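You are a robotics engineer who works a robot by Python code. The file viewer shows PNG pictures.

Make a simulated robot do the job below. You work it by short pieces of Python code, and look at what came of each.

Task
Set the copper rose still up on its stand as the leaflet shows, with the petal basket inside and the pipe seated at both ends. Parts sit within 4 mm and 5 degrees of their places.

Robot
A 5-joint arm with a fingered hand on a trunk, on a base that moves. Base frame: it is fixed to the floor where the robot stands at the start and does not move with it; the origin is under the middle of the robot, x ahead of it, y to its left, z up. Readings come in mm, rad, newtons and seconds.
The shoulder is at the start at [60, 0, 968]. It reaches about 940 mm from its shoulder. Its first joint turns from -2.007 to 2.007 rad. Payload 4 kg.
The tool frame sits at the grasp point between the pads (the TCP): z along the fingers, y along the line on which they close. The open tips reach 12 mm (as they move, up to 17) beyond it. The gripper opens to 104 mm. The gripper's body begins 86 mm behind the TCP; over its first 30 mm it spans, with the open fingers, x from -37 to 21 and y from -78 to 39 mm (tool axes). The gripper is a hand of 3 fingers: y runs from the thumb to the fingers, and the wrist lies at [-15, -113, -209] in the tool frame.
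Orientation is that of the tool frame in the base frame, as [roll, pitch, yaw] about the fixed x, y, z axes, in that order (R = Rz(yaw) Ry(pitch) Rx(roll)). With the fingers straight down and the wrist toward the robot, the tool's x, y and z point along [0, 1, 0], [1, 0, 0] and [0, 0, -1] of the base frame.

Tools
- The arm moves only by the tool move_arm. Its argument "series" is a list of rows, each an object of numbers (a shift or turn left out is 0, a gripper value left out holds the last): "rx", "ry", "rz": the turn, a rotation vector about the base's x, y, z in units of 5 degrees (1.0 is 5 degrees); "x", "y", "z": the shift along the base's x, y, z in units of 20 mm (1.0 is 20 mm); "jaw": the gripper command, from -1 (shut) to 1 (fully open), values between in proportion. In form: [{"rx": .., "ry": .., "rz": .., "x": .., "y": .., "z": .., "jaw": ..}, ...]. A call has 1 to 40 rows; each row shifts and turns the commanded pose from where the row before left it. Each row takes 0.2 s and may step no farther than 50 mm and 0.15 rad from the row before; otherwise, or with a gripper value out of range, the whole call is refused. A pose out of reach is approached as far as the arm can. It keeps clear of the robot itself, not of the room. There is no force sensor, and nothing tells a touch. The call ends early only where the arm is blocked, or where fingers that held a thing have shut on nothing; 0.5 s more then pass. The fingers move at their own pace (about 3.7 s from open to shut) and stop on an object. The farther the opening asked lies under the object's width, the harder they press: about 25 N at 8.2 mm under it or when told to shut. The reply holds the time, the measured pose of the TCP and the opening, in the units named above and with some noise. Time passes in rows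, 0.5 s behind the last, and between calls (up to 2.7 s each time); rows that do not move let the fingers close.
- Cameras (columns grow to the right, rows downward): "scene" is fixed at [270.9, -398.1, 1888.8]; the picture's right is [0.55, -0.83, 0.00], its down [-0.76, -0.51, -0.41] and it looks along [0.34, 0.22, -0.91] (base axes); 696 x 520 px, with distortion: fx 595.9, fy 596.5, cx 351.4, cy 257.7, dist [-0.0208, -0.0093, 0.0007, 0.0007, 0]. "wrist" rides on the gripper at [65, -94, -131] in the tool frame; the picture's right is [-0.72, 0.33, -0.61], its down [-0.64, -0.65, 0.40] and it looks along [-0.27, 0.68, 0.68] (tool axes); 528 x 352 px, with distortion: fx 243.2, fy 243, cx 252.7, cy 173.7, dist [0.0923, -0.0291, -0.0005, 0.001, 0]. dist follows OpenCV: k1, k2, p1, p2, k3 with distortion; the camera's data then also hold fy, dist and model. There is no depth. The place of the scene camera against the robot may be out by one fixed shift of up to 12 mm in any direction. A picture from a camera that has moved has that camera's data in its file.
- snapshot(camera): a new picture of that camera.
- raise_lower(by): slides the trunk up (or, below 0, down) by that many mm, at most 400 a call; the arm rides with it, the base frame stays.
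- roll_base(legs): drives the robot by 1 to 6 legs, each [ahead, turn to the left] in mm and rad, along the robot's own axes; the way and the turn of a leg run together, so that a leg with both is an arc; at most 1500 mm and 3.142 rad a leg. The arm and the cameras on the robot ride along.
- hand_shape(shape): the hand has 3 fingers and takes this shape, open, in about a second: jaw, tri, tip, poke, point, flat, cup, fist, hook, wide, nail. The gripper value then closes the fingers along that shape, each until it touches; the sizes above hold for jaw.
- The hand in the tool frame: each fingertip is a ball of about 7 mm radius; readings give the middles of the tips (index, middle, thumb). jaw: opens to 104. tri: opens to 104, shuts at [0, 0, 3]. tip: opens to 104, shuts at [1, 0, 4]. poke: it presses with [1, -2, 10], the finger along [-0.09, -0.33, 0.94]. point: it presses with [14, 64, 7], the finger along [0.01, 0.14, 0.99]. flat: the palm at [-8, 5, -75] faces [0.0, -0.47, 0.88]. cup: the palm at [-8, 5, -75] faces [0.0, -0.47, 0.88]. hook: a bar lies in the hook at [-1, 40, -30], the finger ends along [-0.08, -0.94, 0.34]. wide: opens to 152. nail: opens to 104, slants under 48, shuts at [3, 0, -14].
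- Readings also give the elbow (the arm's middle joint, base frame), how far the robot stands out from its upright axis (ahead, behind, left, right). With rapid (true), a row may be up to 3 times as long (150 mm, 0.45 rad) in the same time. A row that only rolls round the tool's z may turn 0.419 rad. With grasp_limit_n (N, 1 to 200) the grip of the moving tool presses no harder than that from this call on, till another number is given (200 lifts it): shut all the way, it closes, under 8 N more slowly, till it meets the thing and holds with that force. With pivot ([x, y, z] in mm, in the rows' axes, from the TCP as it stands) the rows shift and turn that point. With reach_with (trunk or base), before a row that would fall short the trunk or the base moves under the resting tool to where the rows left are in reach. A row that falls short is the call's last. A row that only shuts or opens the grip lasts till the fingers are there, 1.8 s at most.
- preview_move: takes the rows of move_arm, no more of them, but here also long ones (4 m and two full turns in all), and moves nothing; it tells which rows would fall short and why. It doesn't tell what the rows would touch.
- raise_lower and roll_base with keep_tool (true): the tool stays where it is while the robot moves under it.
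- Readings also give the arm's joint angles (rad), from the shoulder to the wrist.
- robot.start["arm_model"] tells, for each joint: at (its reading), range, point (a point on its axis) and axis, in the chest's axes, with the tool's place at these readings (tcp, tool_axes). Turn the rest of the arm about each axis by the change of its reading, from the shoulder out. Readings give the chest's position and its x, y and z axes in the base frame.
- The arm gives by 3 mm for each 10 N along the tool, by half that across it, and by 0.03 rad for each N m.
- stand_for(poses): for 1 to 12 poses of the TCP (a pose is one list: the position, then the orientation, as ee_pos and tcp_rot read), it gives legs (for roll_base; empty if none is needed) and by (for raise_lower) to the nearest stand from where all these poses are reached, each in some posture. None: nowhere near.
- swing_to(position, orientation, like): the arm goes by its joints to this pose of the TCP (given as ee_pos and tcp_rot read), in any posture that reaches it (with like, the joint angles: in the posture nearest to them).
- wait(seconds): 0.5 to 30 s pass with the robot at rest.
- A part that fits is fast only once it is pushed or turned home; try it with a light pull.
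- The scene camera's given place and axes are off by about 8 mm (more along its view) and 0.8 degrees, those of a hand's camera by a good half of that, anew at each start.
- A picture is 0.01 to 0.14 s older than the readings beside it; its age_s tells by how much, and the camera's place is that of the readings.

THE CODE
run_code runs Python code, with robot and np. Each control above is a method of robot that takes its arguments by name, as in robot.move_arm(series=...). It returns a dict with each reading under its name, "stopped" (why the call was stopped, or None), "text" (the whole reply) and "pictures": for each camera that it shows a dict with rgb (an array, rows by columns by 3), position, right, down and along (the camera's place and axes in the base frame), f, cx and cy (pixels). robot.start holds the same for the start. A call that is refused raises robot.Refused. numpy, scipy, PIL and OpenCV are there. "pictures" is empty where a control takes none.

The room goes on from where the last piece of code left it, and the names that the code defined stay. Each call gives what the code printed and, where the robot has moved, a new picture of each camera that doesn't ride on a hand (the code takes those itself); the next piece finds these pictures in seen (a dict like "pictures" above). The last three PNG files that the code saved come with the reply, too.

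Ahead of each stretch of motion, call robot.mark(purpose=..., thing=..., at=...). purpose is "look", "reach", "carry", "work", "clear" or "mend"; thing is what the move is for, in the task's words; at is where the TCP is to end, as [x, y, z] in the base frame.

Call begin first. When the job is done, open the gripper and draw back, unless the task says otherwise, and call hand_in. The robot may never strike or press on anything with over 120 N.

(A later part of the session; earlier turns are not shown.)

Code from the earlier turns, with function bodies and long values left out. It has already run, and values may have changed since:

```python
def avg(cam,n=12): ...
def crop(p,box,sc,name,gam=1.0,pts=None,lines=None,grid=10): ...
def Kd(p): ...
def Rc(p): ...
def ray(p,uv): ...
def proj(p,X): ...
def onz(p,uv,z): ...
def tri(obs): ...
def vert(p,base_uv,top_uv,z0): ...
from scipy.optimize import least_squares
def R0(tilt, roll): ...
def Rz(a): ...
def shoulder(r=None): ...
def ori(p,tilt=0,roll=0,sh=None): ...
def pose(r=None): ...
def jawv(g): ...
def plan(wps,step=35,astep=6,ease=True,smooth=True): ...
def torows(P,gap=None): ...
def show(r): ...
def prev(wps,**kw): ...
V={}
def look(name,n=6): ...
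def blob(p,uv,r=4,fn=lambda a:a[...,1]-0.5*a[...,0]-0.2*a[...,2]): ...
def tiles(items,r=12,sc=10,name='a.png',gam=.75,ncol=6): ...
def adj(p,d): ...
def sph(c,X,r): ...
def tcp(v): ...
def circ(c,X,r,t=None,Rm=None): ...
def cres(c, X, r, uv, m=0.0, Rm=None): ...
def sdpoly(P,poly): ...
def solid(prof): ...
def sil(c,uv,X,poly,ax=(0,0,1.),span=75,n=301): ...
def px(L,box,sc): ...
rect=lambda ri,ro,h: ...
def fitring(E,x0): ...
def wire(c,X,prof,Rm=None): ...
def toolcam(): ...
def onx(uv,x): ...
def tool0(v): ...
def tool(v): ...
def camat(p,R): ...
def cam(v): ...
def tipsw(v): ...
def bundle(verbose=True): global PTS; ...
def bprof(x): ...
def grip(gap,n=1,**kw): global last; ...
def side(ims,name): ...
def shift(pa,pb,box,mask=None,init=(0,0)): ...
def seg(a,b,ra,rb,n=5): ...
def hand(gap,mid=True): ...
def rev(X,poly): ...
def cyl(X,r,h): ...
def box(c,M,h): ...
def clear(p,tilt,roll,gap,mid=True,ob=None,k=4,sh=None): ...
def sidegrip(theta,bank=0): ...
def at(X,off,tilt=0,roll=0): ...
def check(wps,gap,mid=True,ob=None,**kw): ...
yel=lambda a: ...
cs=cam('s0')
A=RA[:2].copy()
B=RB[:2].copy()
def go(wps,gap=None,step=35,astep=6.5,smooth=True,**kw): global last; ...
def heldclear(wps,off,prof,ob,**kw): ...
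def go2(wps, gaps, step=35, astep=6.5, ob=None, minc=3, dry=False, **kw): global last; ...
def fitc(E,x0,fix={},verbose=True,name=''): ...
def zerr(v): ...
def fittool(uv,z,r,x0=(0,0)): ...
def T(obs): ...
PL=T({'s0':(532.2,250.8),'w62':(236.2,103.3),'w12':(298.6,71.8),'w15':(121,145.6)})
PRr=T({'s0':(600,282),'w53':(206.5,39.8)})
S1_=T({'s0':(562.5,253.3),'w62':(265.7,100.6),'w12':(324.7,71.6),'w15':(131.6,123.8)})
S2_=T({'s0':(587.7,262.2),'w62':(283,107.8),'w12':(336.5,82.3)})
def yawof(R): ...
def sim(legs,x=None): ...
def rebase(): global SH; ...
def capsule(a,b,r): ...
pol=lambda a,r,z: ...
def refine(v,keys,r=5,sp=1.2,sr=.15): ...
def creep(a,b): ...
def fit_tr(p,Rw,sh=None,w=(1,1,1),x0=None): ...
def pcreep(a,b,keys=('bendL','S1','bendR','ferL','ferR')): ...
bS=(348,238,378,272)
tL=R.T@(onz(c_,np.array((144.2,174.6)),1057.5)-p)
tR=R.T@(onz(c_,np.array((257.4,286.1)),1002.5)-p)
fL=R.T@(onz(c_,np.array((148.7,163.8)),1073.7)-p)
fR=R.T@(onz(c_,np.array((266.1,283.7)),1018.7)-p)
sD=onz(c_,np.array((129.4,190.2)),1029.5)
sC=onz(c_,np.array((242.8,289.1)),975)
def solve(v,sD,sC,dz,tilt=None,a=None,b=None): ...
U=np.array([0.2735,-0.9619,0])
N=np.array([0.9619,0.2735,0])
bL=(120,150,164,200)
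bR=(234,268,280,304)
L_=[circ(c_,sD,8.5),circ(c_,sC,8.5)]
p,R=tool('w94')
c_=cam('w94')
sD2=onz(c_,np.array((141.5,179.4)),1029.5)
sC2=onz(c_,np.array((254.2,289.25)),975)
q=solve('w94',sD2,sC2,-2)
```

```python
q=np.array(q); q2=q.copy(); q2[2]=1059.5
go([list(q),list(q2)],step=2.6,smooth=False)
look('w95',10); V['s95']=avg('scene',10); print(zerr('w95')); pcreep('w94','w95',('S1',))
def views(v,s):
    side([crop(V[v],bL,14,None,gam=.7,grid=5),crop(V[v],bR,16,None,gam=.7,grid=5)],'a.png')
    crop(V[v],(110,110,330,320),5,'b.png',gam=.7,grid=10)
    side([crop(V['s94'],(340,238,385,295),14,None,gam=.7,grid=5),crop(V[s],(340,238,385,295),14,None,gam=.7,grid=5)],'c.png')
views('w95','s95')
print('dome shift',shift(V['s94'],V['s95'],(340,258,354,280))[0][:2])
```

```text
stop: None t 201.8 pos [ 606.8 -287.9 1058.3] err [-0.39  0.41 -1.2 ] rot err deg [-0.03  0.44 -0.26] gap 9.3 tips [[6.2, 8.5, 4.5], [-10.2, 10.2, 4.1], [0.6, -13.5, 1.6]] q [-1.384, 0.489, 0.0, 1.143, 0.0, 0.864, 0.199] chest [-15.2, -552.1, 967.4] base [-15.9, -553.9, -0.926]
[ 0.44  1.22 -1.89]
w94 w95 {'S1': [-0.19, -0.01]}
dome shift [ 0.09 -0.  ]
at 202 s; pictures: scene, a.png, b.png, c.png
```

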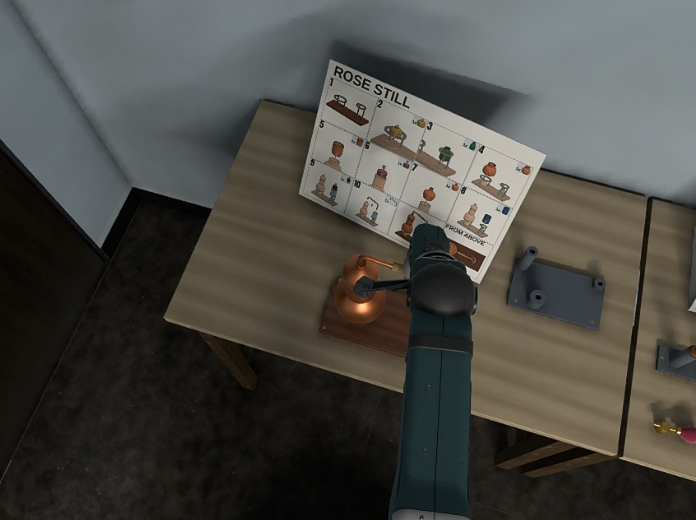

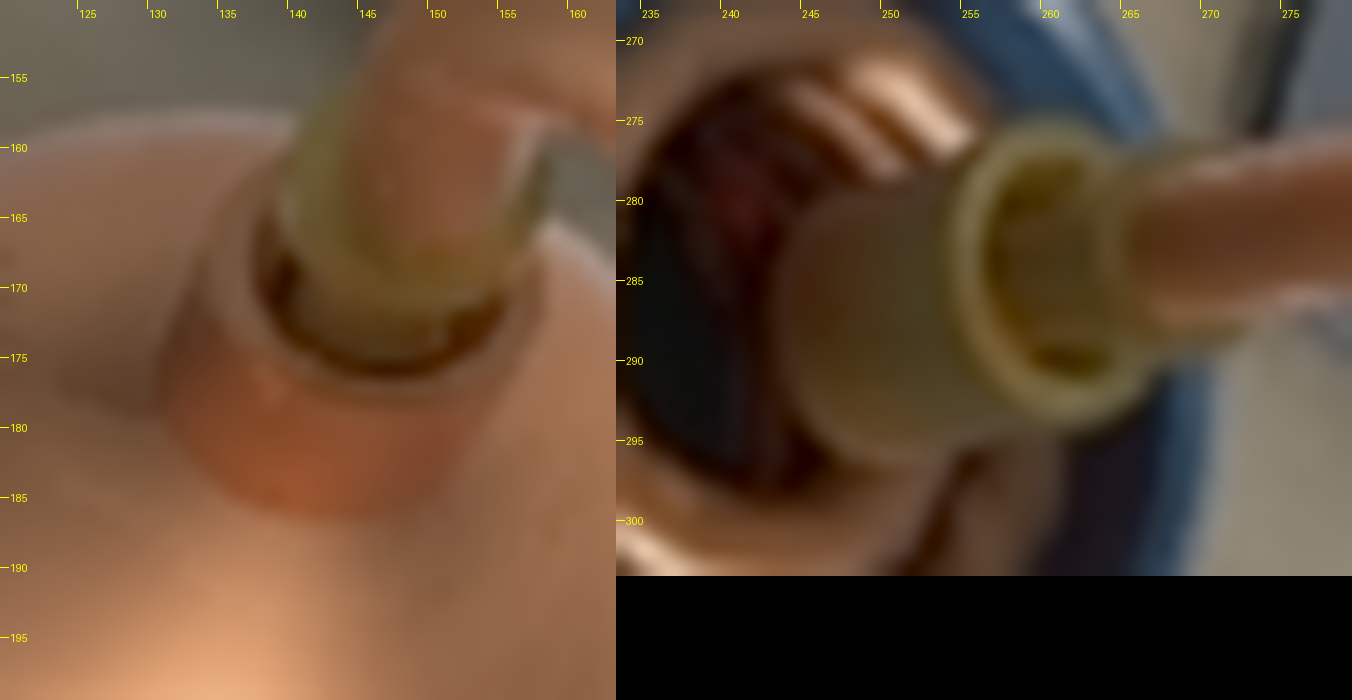

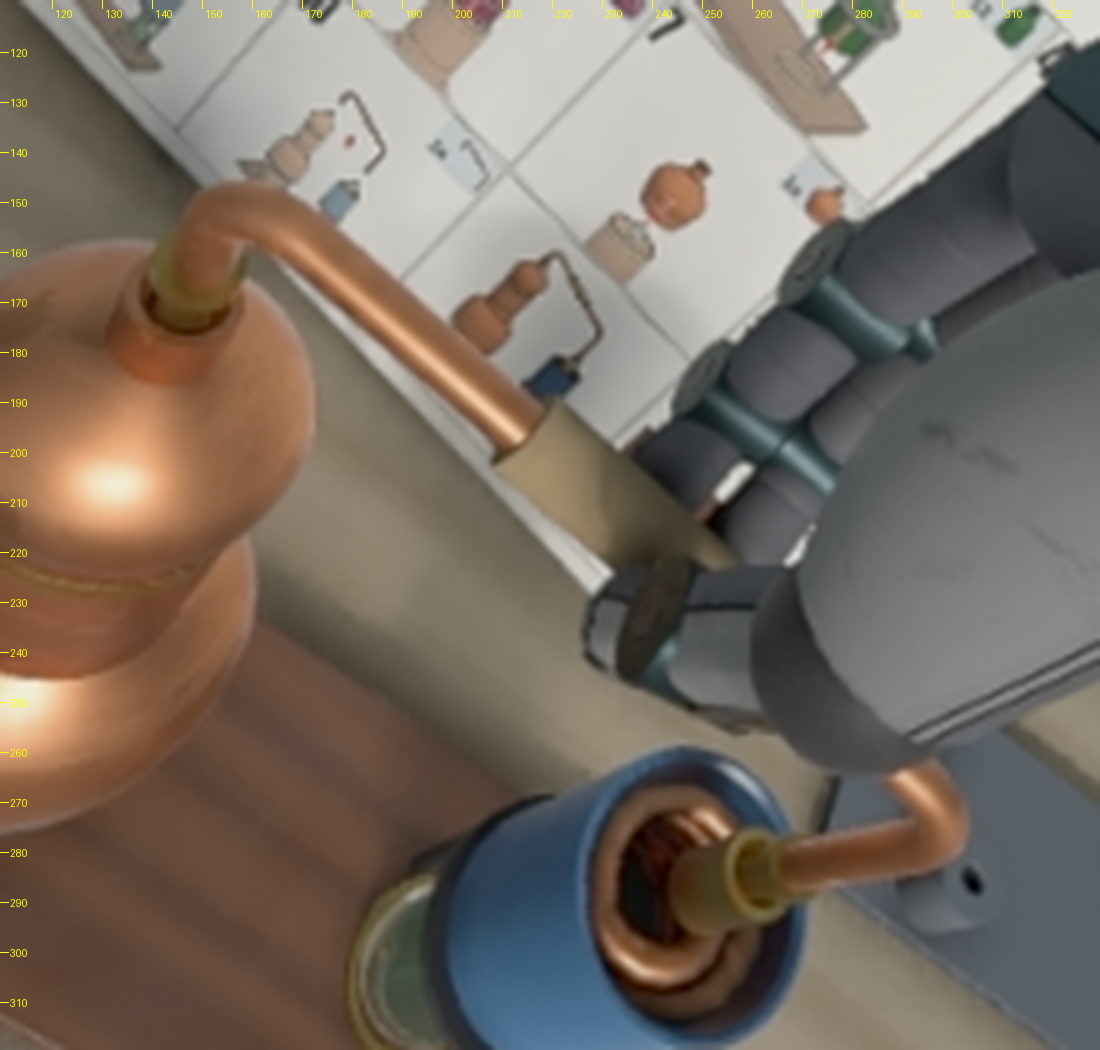

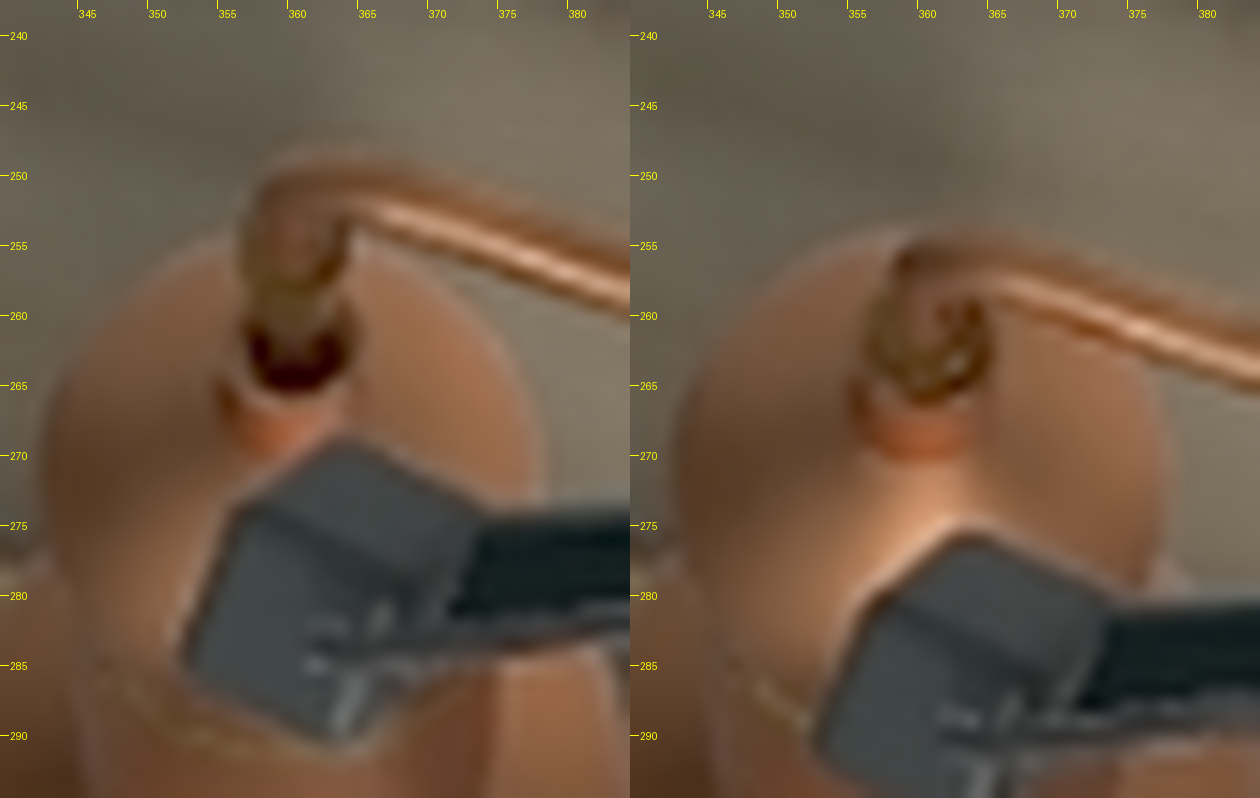

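```python
robot.mark(purpose='work',thing='pipe',at=[607.2,-288.3,1049.5])
q3=q2.copy(); q3[2]=1050.0
go([list(q3)],step=2.6,smooth=False)
look('w96',10); V['s96']=avg('scene',10); print(zerr('w96')); pcreep('w95','w96',('S1',))
views('w96','s96')
print('dome shift',shift(V['s94'],V['s96'],(340,258,354,280))[0][:2])
```

```text
stop: None t 203.1 pos [ 608.1 -288.4 1049.7] err [ 0.91 -0.09 -0.3 ] rot err deg [-0.03  0.44 -0.26] gap 9.3 tips [[6.2, 8.5, 4.5], [-10.2, 10.2, 4.1], [0.6, -13.5, 1.6]] q [-1.384, 0.489, 0.0, 1.164, 0.0, 0.843, 0.199] chest [-15.3, -552.2, 967.4] base [-15.9, -553.9, -0.926]
[0.87 0.53 0.51]
w95 w96 {'S1': [0.49, -0.28]}
dome shift [0.13 0.08]
at 203 s; pictures: scene, a.png, b.png, c.png
```

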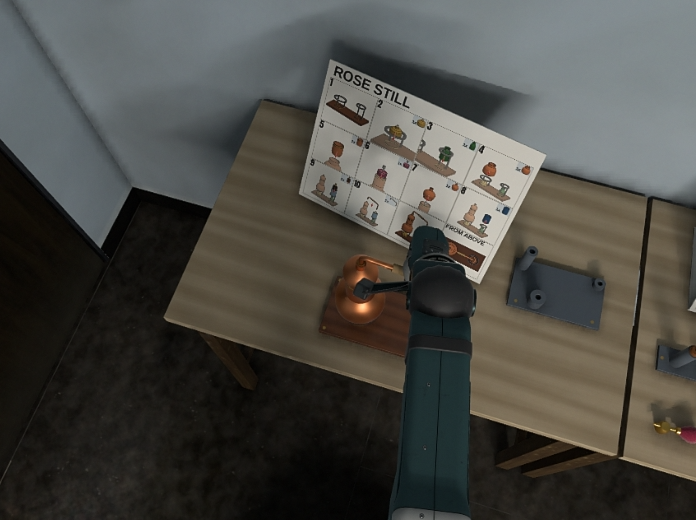

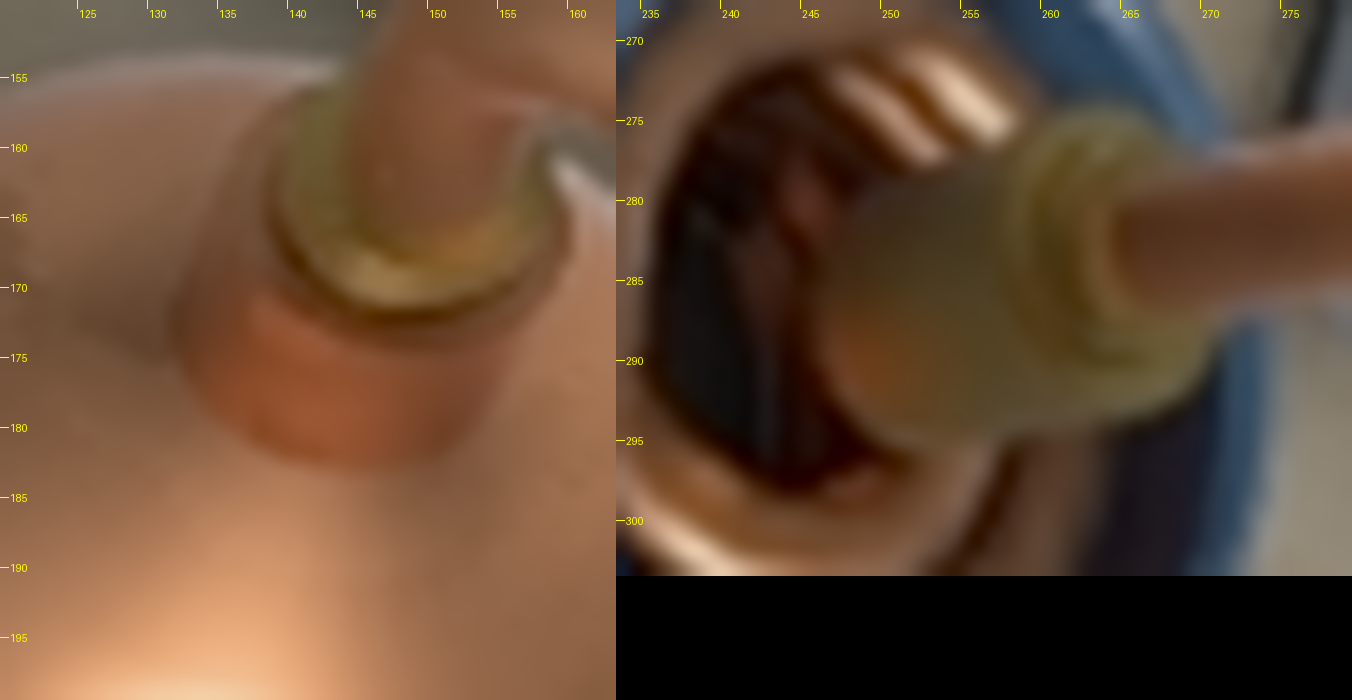

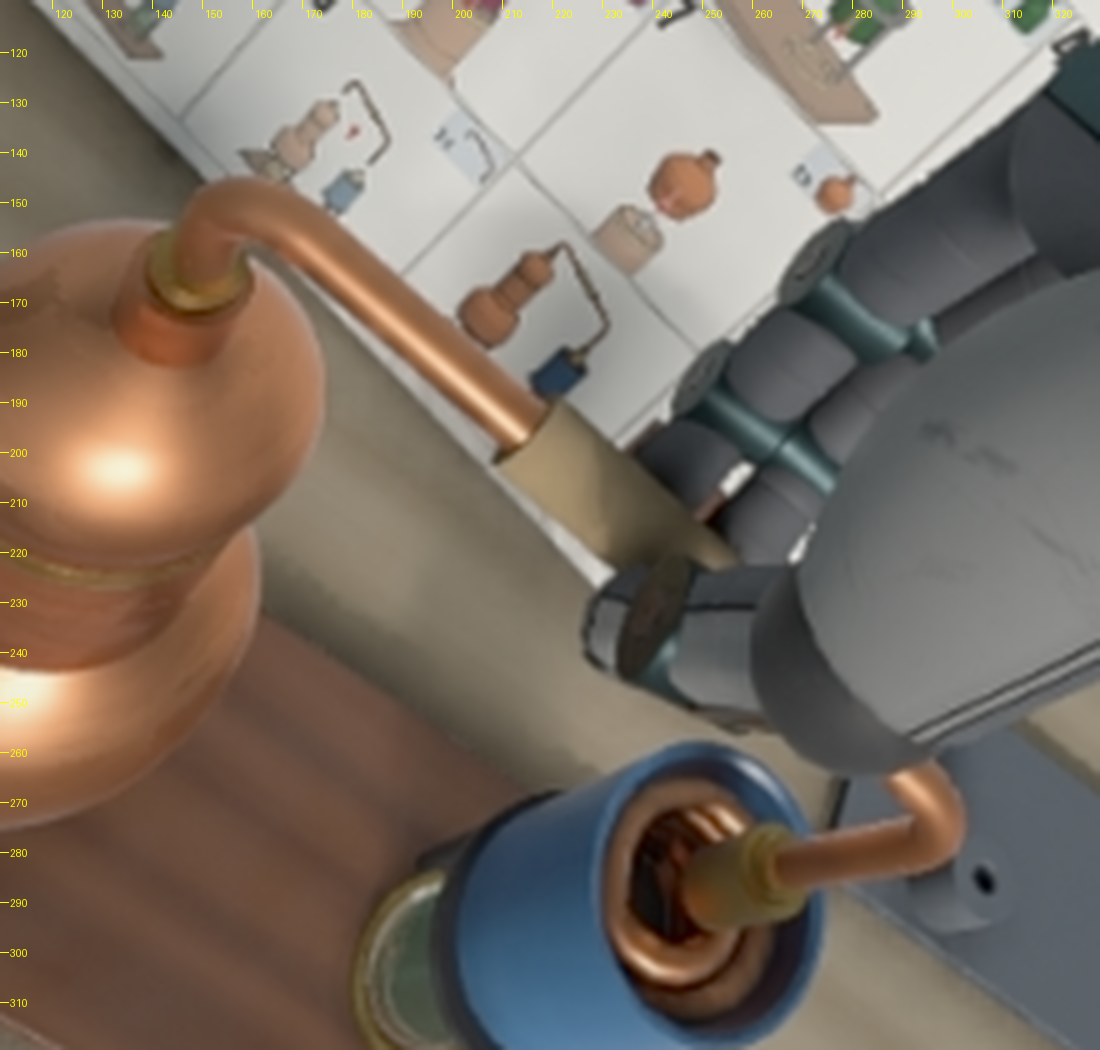

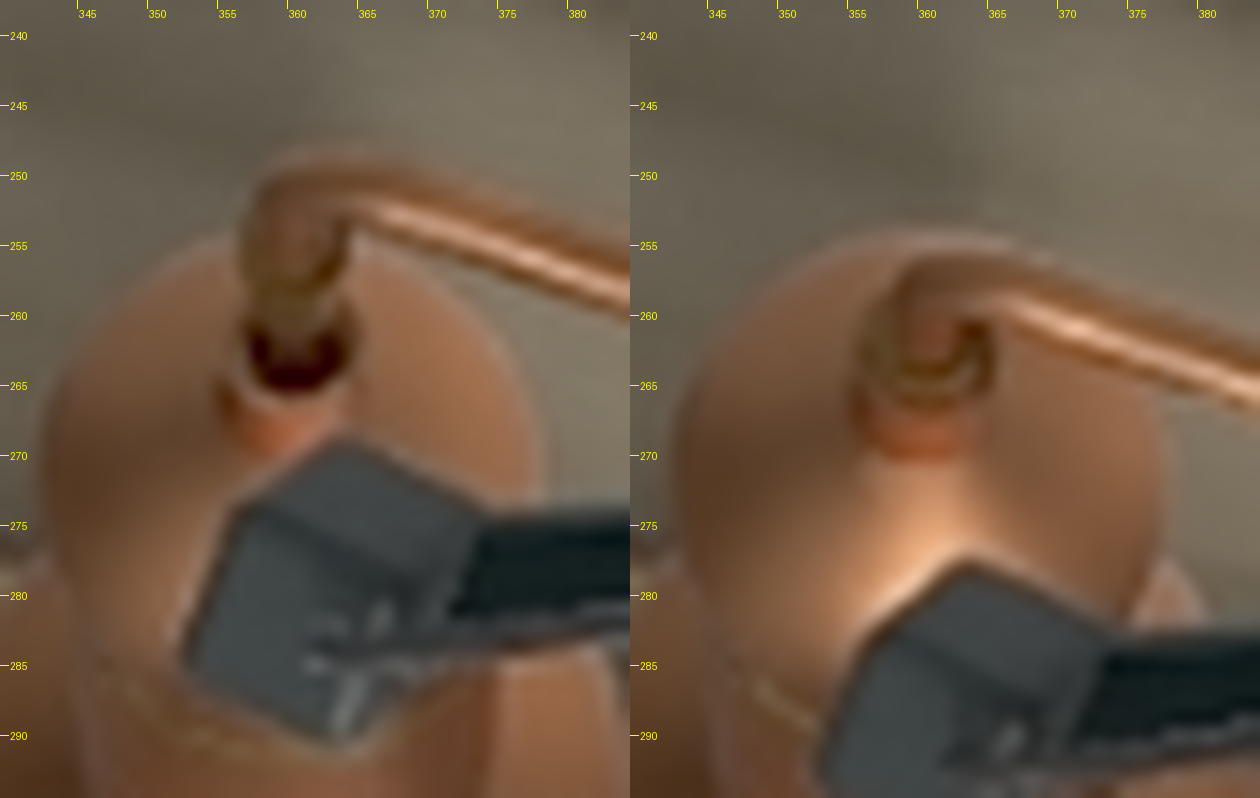

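```python
q4=q3.copy(); q4[2]=1047.8; q4[4]+=.5; q4[0]-=.3
go([list(q4)],step=1.2,smooth=False)
look('w97',10); V['s97']=avg('scene',10); print(zerr('w97')); pcreep('w96','w97',('S1',))
views('w97','s97')
print('dome shift',shift(V['s94'],V['s97'],(340,258,354,280))[0][:2])
side([crop(V[v],(245,268,280,304),14,None,gam=.6,grid=5) for v in('w91','w96','w97')],'c.png')
```

```text
stop: None t 203.9 pos [ 607.7 -288.  1049.3] err [0.81 0.31 1.5 ] rot err deg [-0.34  0.23  0.14] gap 9.4 tips [[6.2, 8.5, 4.5], [-9.4, 8.5, 4.5], [0.6, -13.5, 1.6]] q [-1.384, 0.489, 0.0, 1.168, 0.0, 0.84, 0.199] chest [-15.6, -552.4, 967.5] base [-15.9, -553.9, -0.926]
[0.89 0.46 2.92]
w96 w97 {'S1': [0.31, -0.12]}
dome shift [0.08 0.03]
at 204 s; pictures: scene, a.png, b.png, c.png
```

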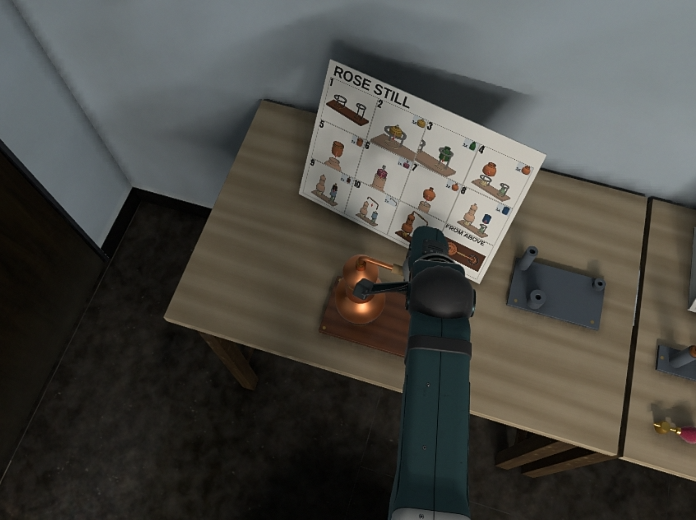

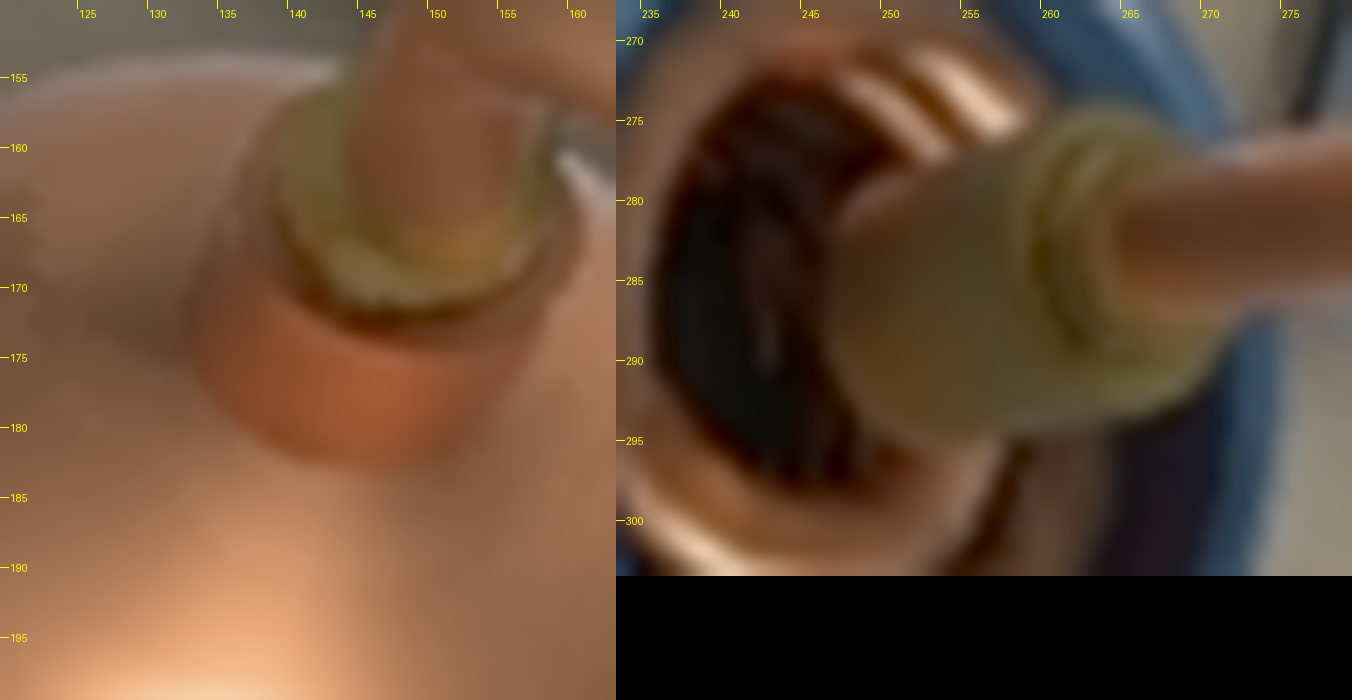

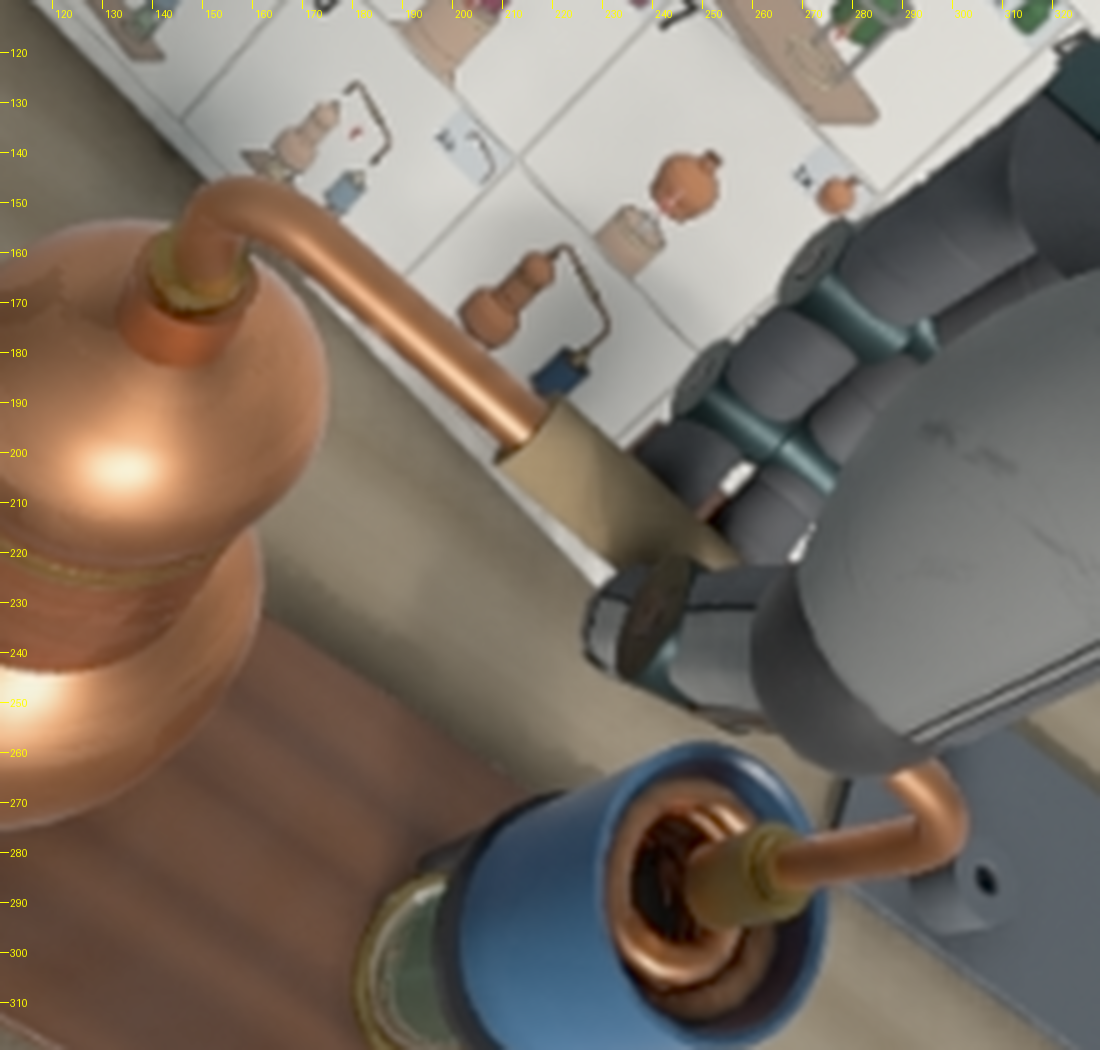

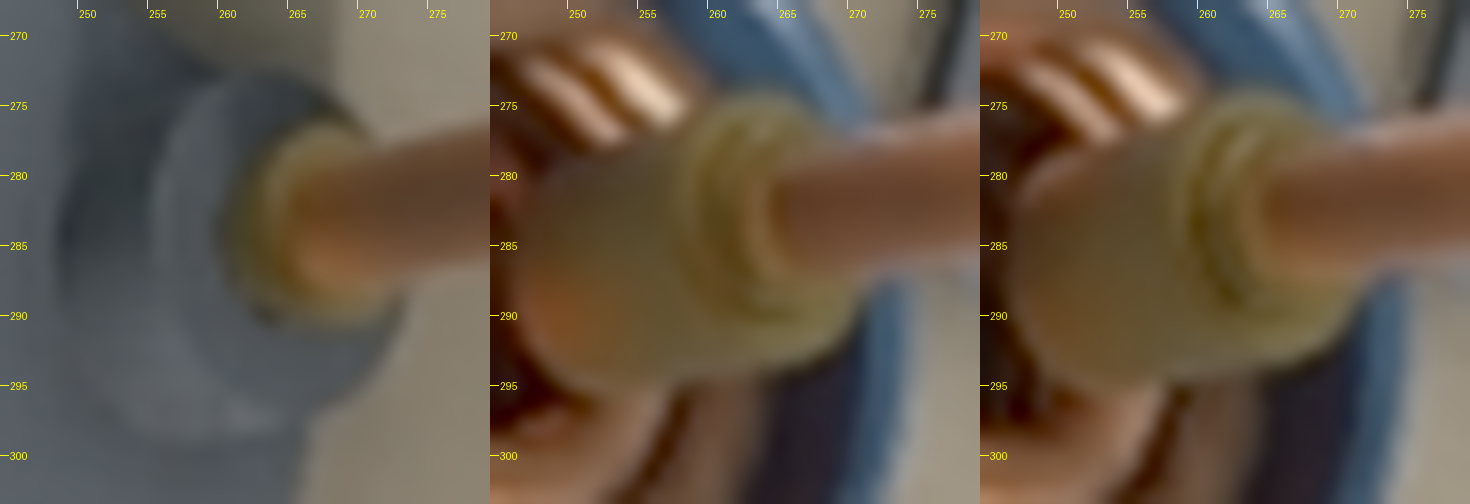

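```python
robot.mark(purpose='clear',thing='pipe',at=[600,-440,1150])
q5=q4.copy(); q5[2]+=2.5
go([list(q5)],step=3,smooth=False)
grip(40)
look('w98',10); print(zerr('w98'))
go([[607,-288.3,1090],[606,-320,1130],[600,-440,1150]],gap=60,step=30)
look('w99',12); V['s99']=avg('scene',14)
crop(V['w98'],(110,110,330,320),5,'b.png',gam=.7,grid=10)
crop(V['w99'],(0,60,260,352),4,'a.png',gam=.75,grid=20)
crop(V['s99'],(310,190,500,380),6,'c.png',gam=.75,grid=20)
```

```text
stop: None t 204.3 pos [ 607.7 -288.  1049.7] err [ 0.81  0.31 -0.6 ] rot err deg [-0.37  0.34  0.16] gap 9.4 tips [[6.2, 8.5, 4.5], [-9.2, 9.9, 4.0], [0.6, -13.5, 1.6]] q [-1.384, 0.489, 0.0, 1.164, 0.0, 0.843, 0.199] chest [-15.3, -552.2, 967.3] base [-15.9, -553.9, -0.926]
stop: None t 205.6 pos [ 607.2 -286.3 1049.2] err [ 0.31  2.01 -1.1 ] rot err deg [-0.46  0.43  0.17] gap 39.5 tips [[6.3, 26.9, 3.8], [-10.3, 27.4, 3.5], [-0.4, -28.1, 3.2]] q [-1.384, 0.49, 0.0, 1.164, 0.0, 0.843, 0.199] chest [-15.3, -552.1, 967.4] base [-15.9, -553.9, -0.926]
[ 0.32  2.25 -0.69]
stop: None t 207.8 pos [ 601.9 -437.6 1152.7] err [1.9 2.4 2.7] rot err deg [0.13 0.27 0.06] gap 58.4 tips [[6.2, 36.5, 3.0], [-10.8, 37.1, 3.9], [0.9, -38.0, 3.5]] q [-1.162, 0.304, 0.0, 1.152, 0.0, 1.037, 0.202] chest [-15.4, -552.1, 967.4] base [-15.9, -553.9, -0.926]
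at 208 s; pictures: scene, b.png, a.png, c.png
```

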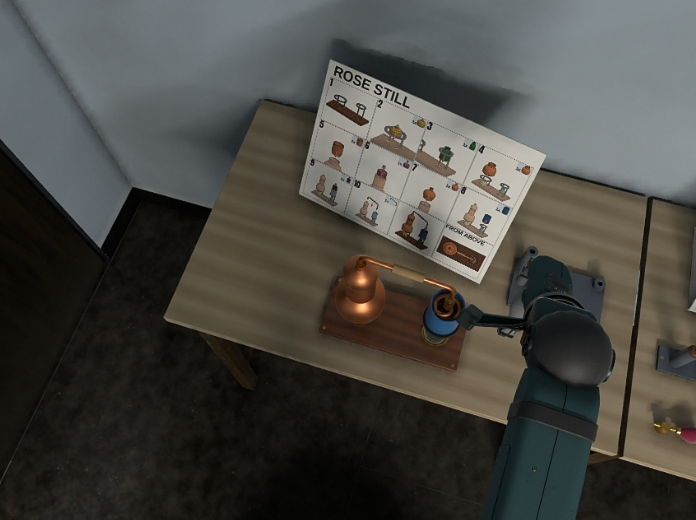

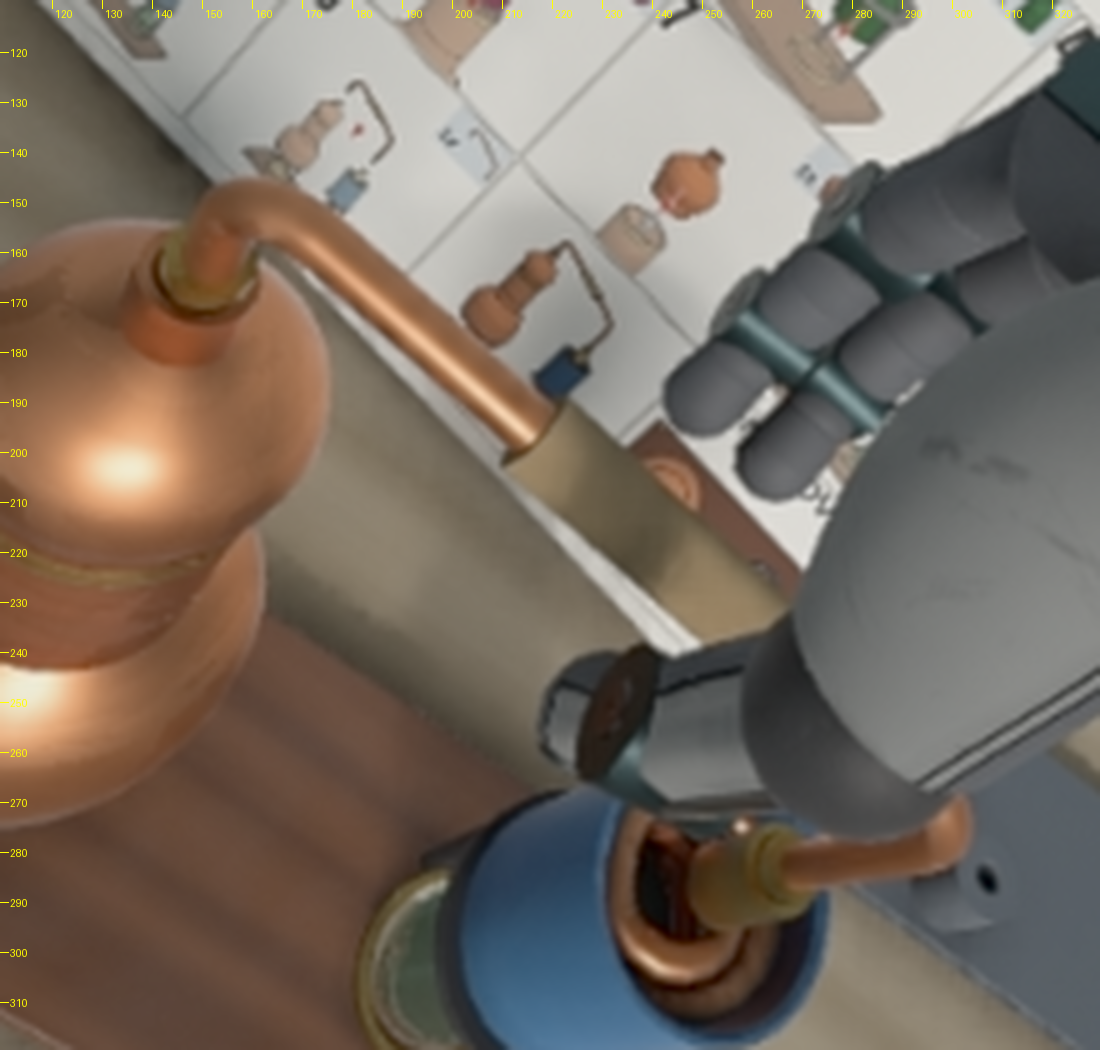

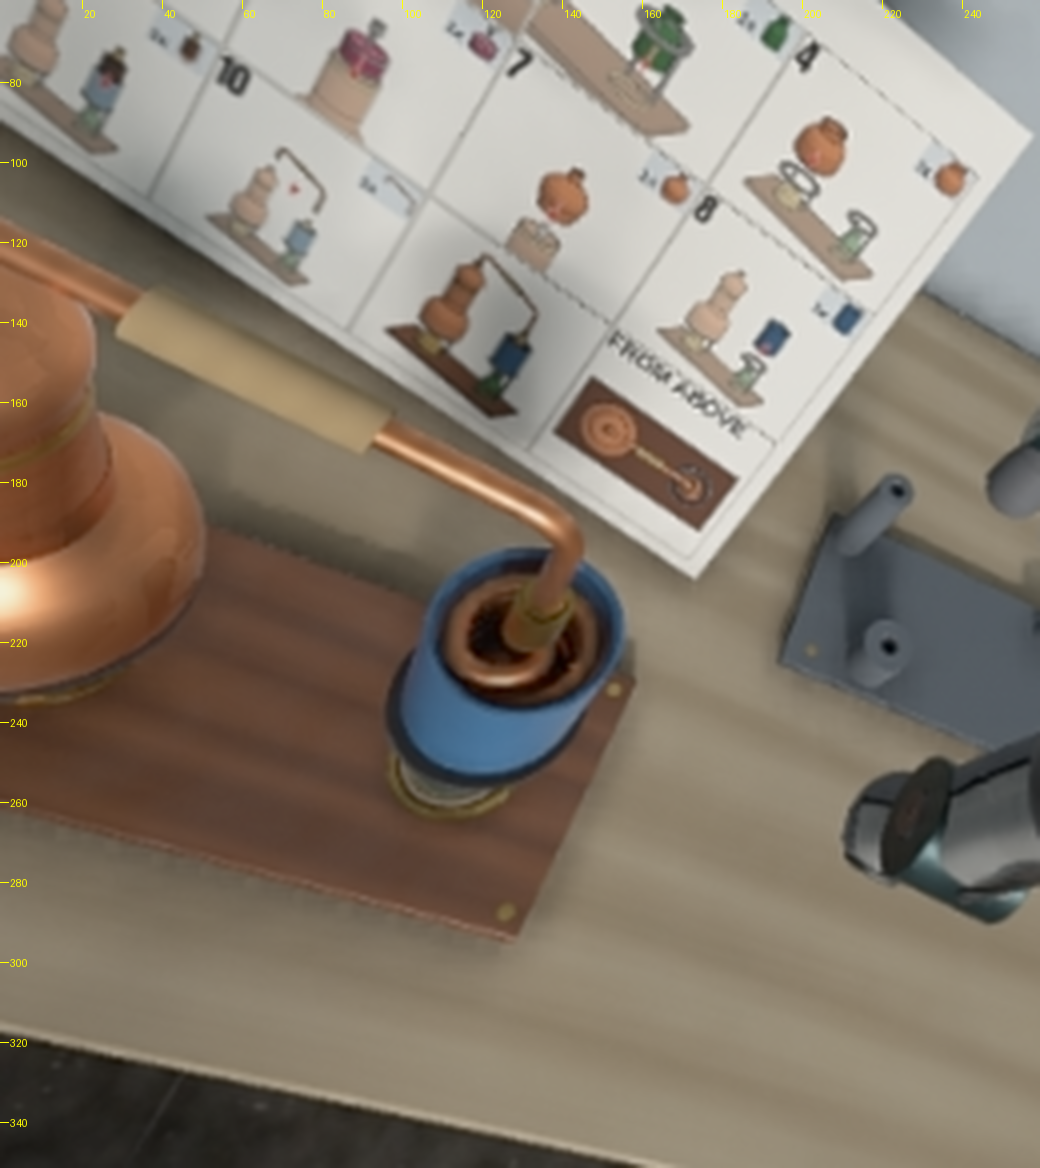

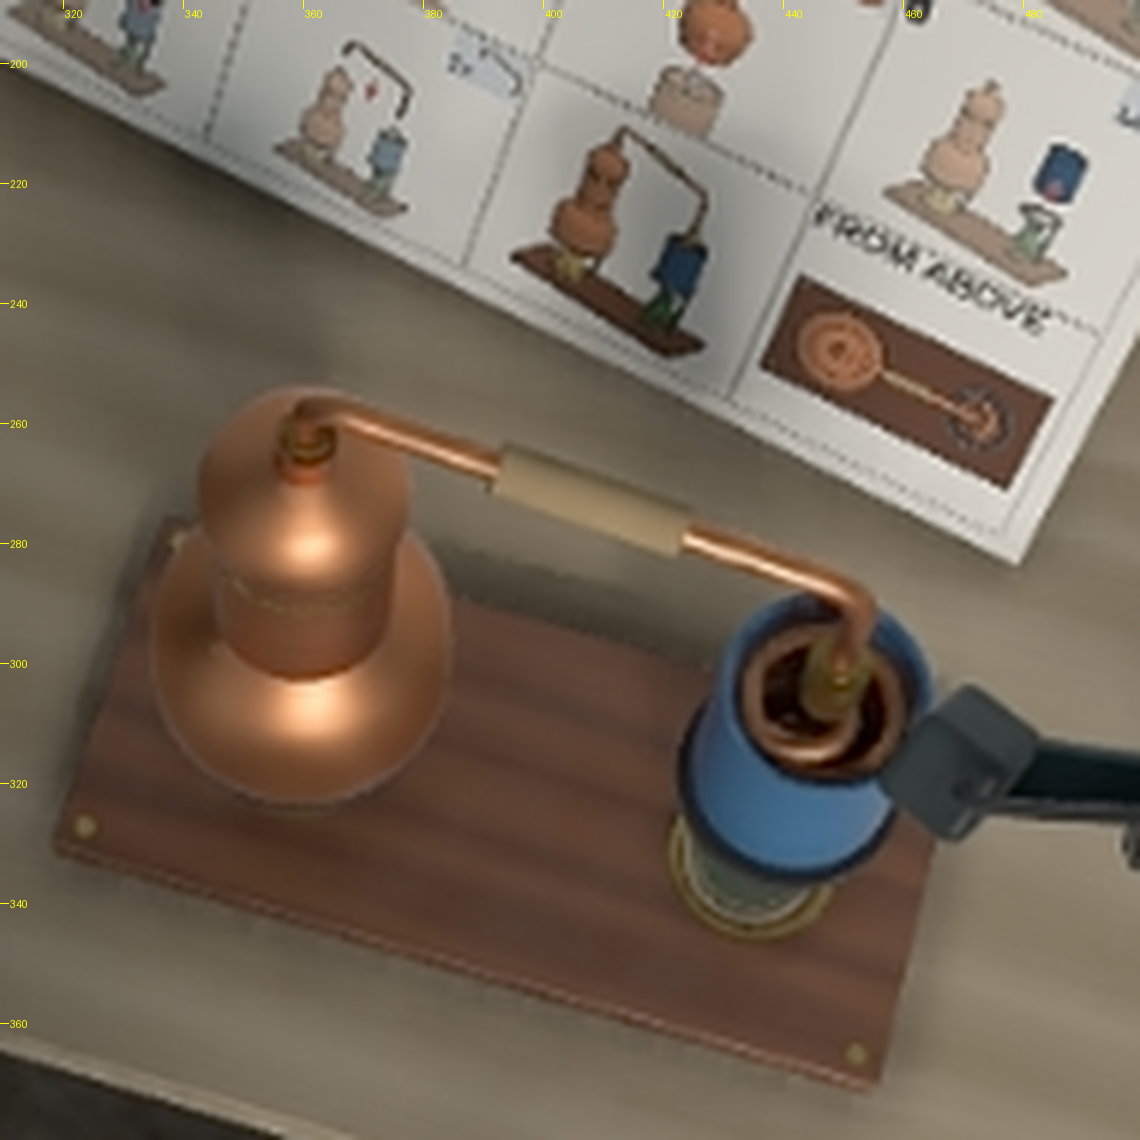

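```python
for nm,b in dict(dome=(340,265,354,285),pot=(332,300,388,326),tub=(420,305,436,338),flask=(419,330,450,348),board=(316,320,335,336),leaflet=(430,230,490,275)).items(): print(nm,shift(V['s89'],V['s99'],b)[0][:2])
a=T({'w99':(33.5,136.8),'s99':(392.3,267.8),'w98':(216.7,195.5)}); b=T({'w99':(93.5,167.5),'s99':(423.2,278.3)})
d=(np.r_[A[:2],1029]+np.r_[B[:2],974])/2-(PL+PRr)/2+[0,0,2]
print('expected',S1_+d,S2_+d)
st=robot.start['pictures']['scene']
side([crop(st,(0,0,696,520),1,None,grid=0),crop(V['s99'],(0,0,696,520),1,None,grid=0)],'a.png')
side([crop(V['w98'],(125,140,175,190),12,None,gam=.7,grid=5),crop(V['w99'],(110,185,160,235),12,None,gam=.7,grid=5)],'b.png')
```

```text
dome [-0.04  0.04]
pot [ 1.64 -0.16]
tub [0.01 0.08]
flask [-0.    0.08]
board [-0.06  0.15]
leaflet [-0.01 -0.01]
[ 597.51 -259.85 1053.63] [[-0.0, 1.0], [-0.4, -0.1], [0.9, -0.6]]
[ 609.45 -308.06 1049.81] [[0.4, -0.3], [-0.2, 0.2]]
expected [ 603.78 -260.72 1049.02] [ 615.81 -309.46 1042.22]
at 208 s; pictures: a.png, b.png
```

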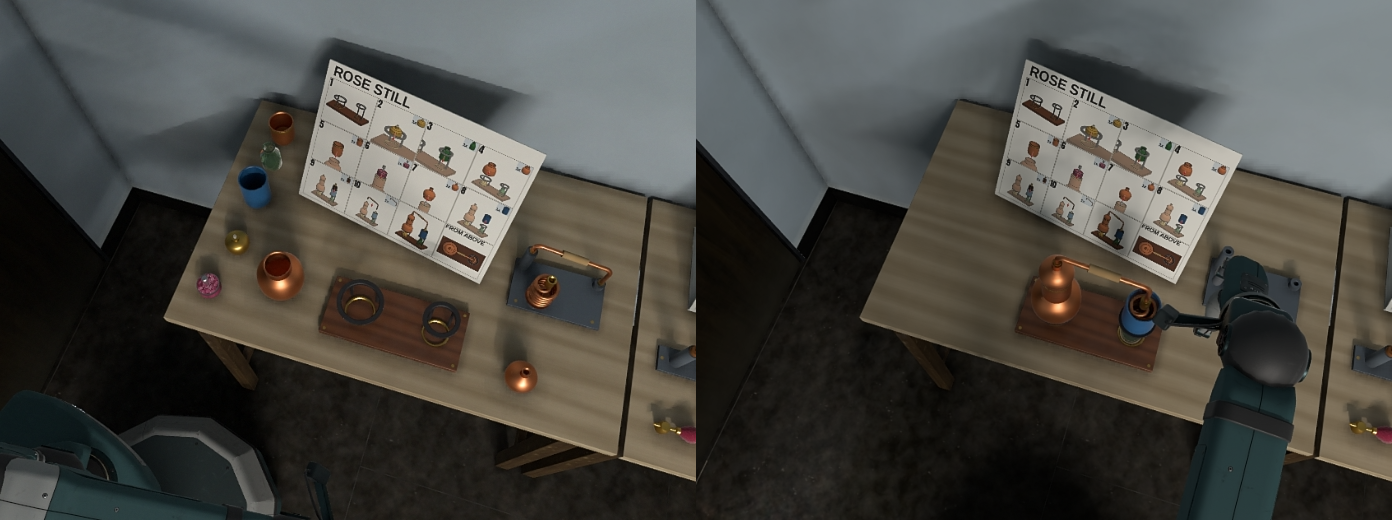

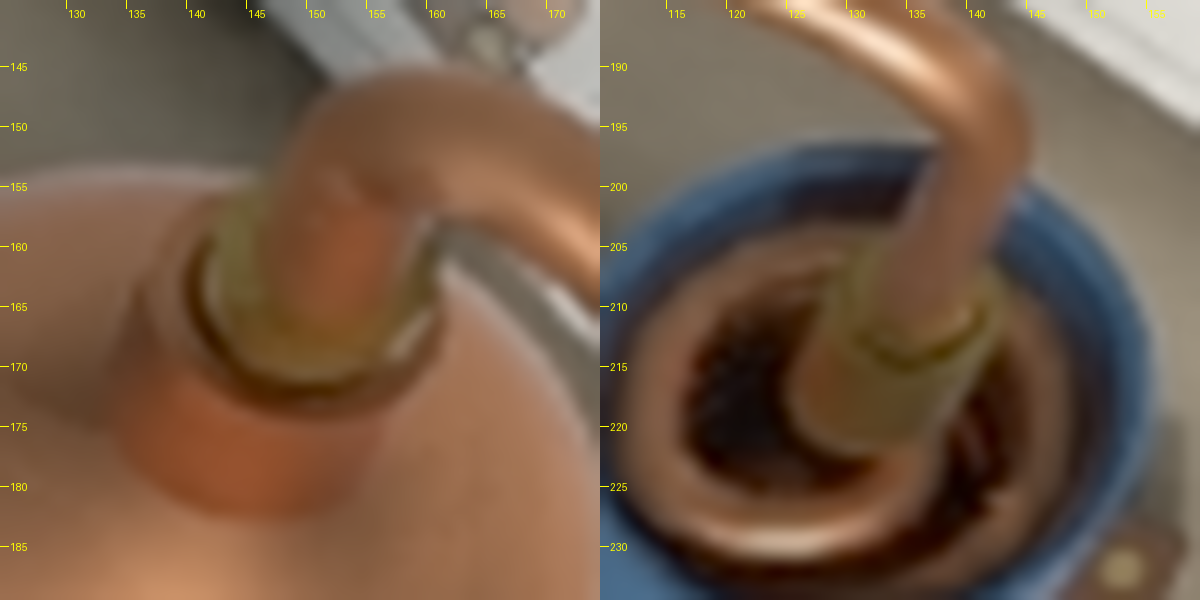

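```python
def cc(v,uv,h,sc):
    b=(int(uv[0])-h,int(uv[1])-h,int(uv[0])+h,int(uv[1])+h); print(v,b,sc); return crop(V[v],b,sc,None,gam=.7,grid=5)
side([cc('w90',(215,194),14,14),cc('w98',(216,195),14,14),cc('w99',(33,137),14,14),cc('w99',(93,167),14,14)],'a.png')
crop(V['s99'],(350,250,465,312),12,'b.png',gam=.7,grid=5)
side([crop(V[v],(328,250,392,330),10,None,gam=.7,grid=10) for v in('s89','s99')],'c.png')
```

```text
w90 (201, 180, 229, 208) 14
w98 (202, 181, 230, 209) 14
w99 (19, 123, 47, 151) 14
w99 (79, 153, 107, 181) 14
at 208 s; pictures: a.png, b.png, c.png
```

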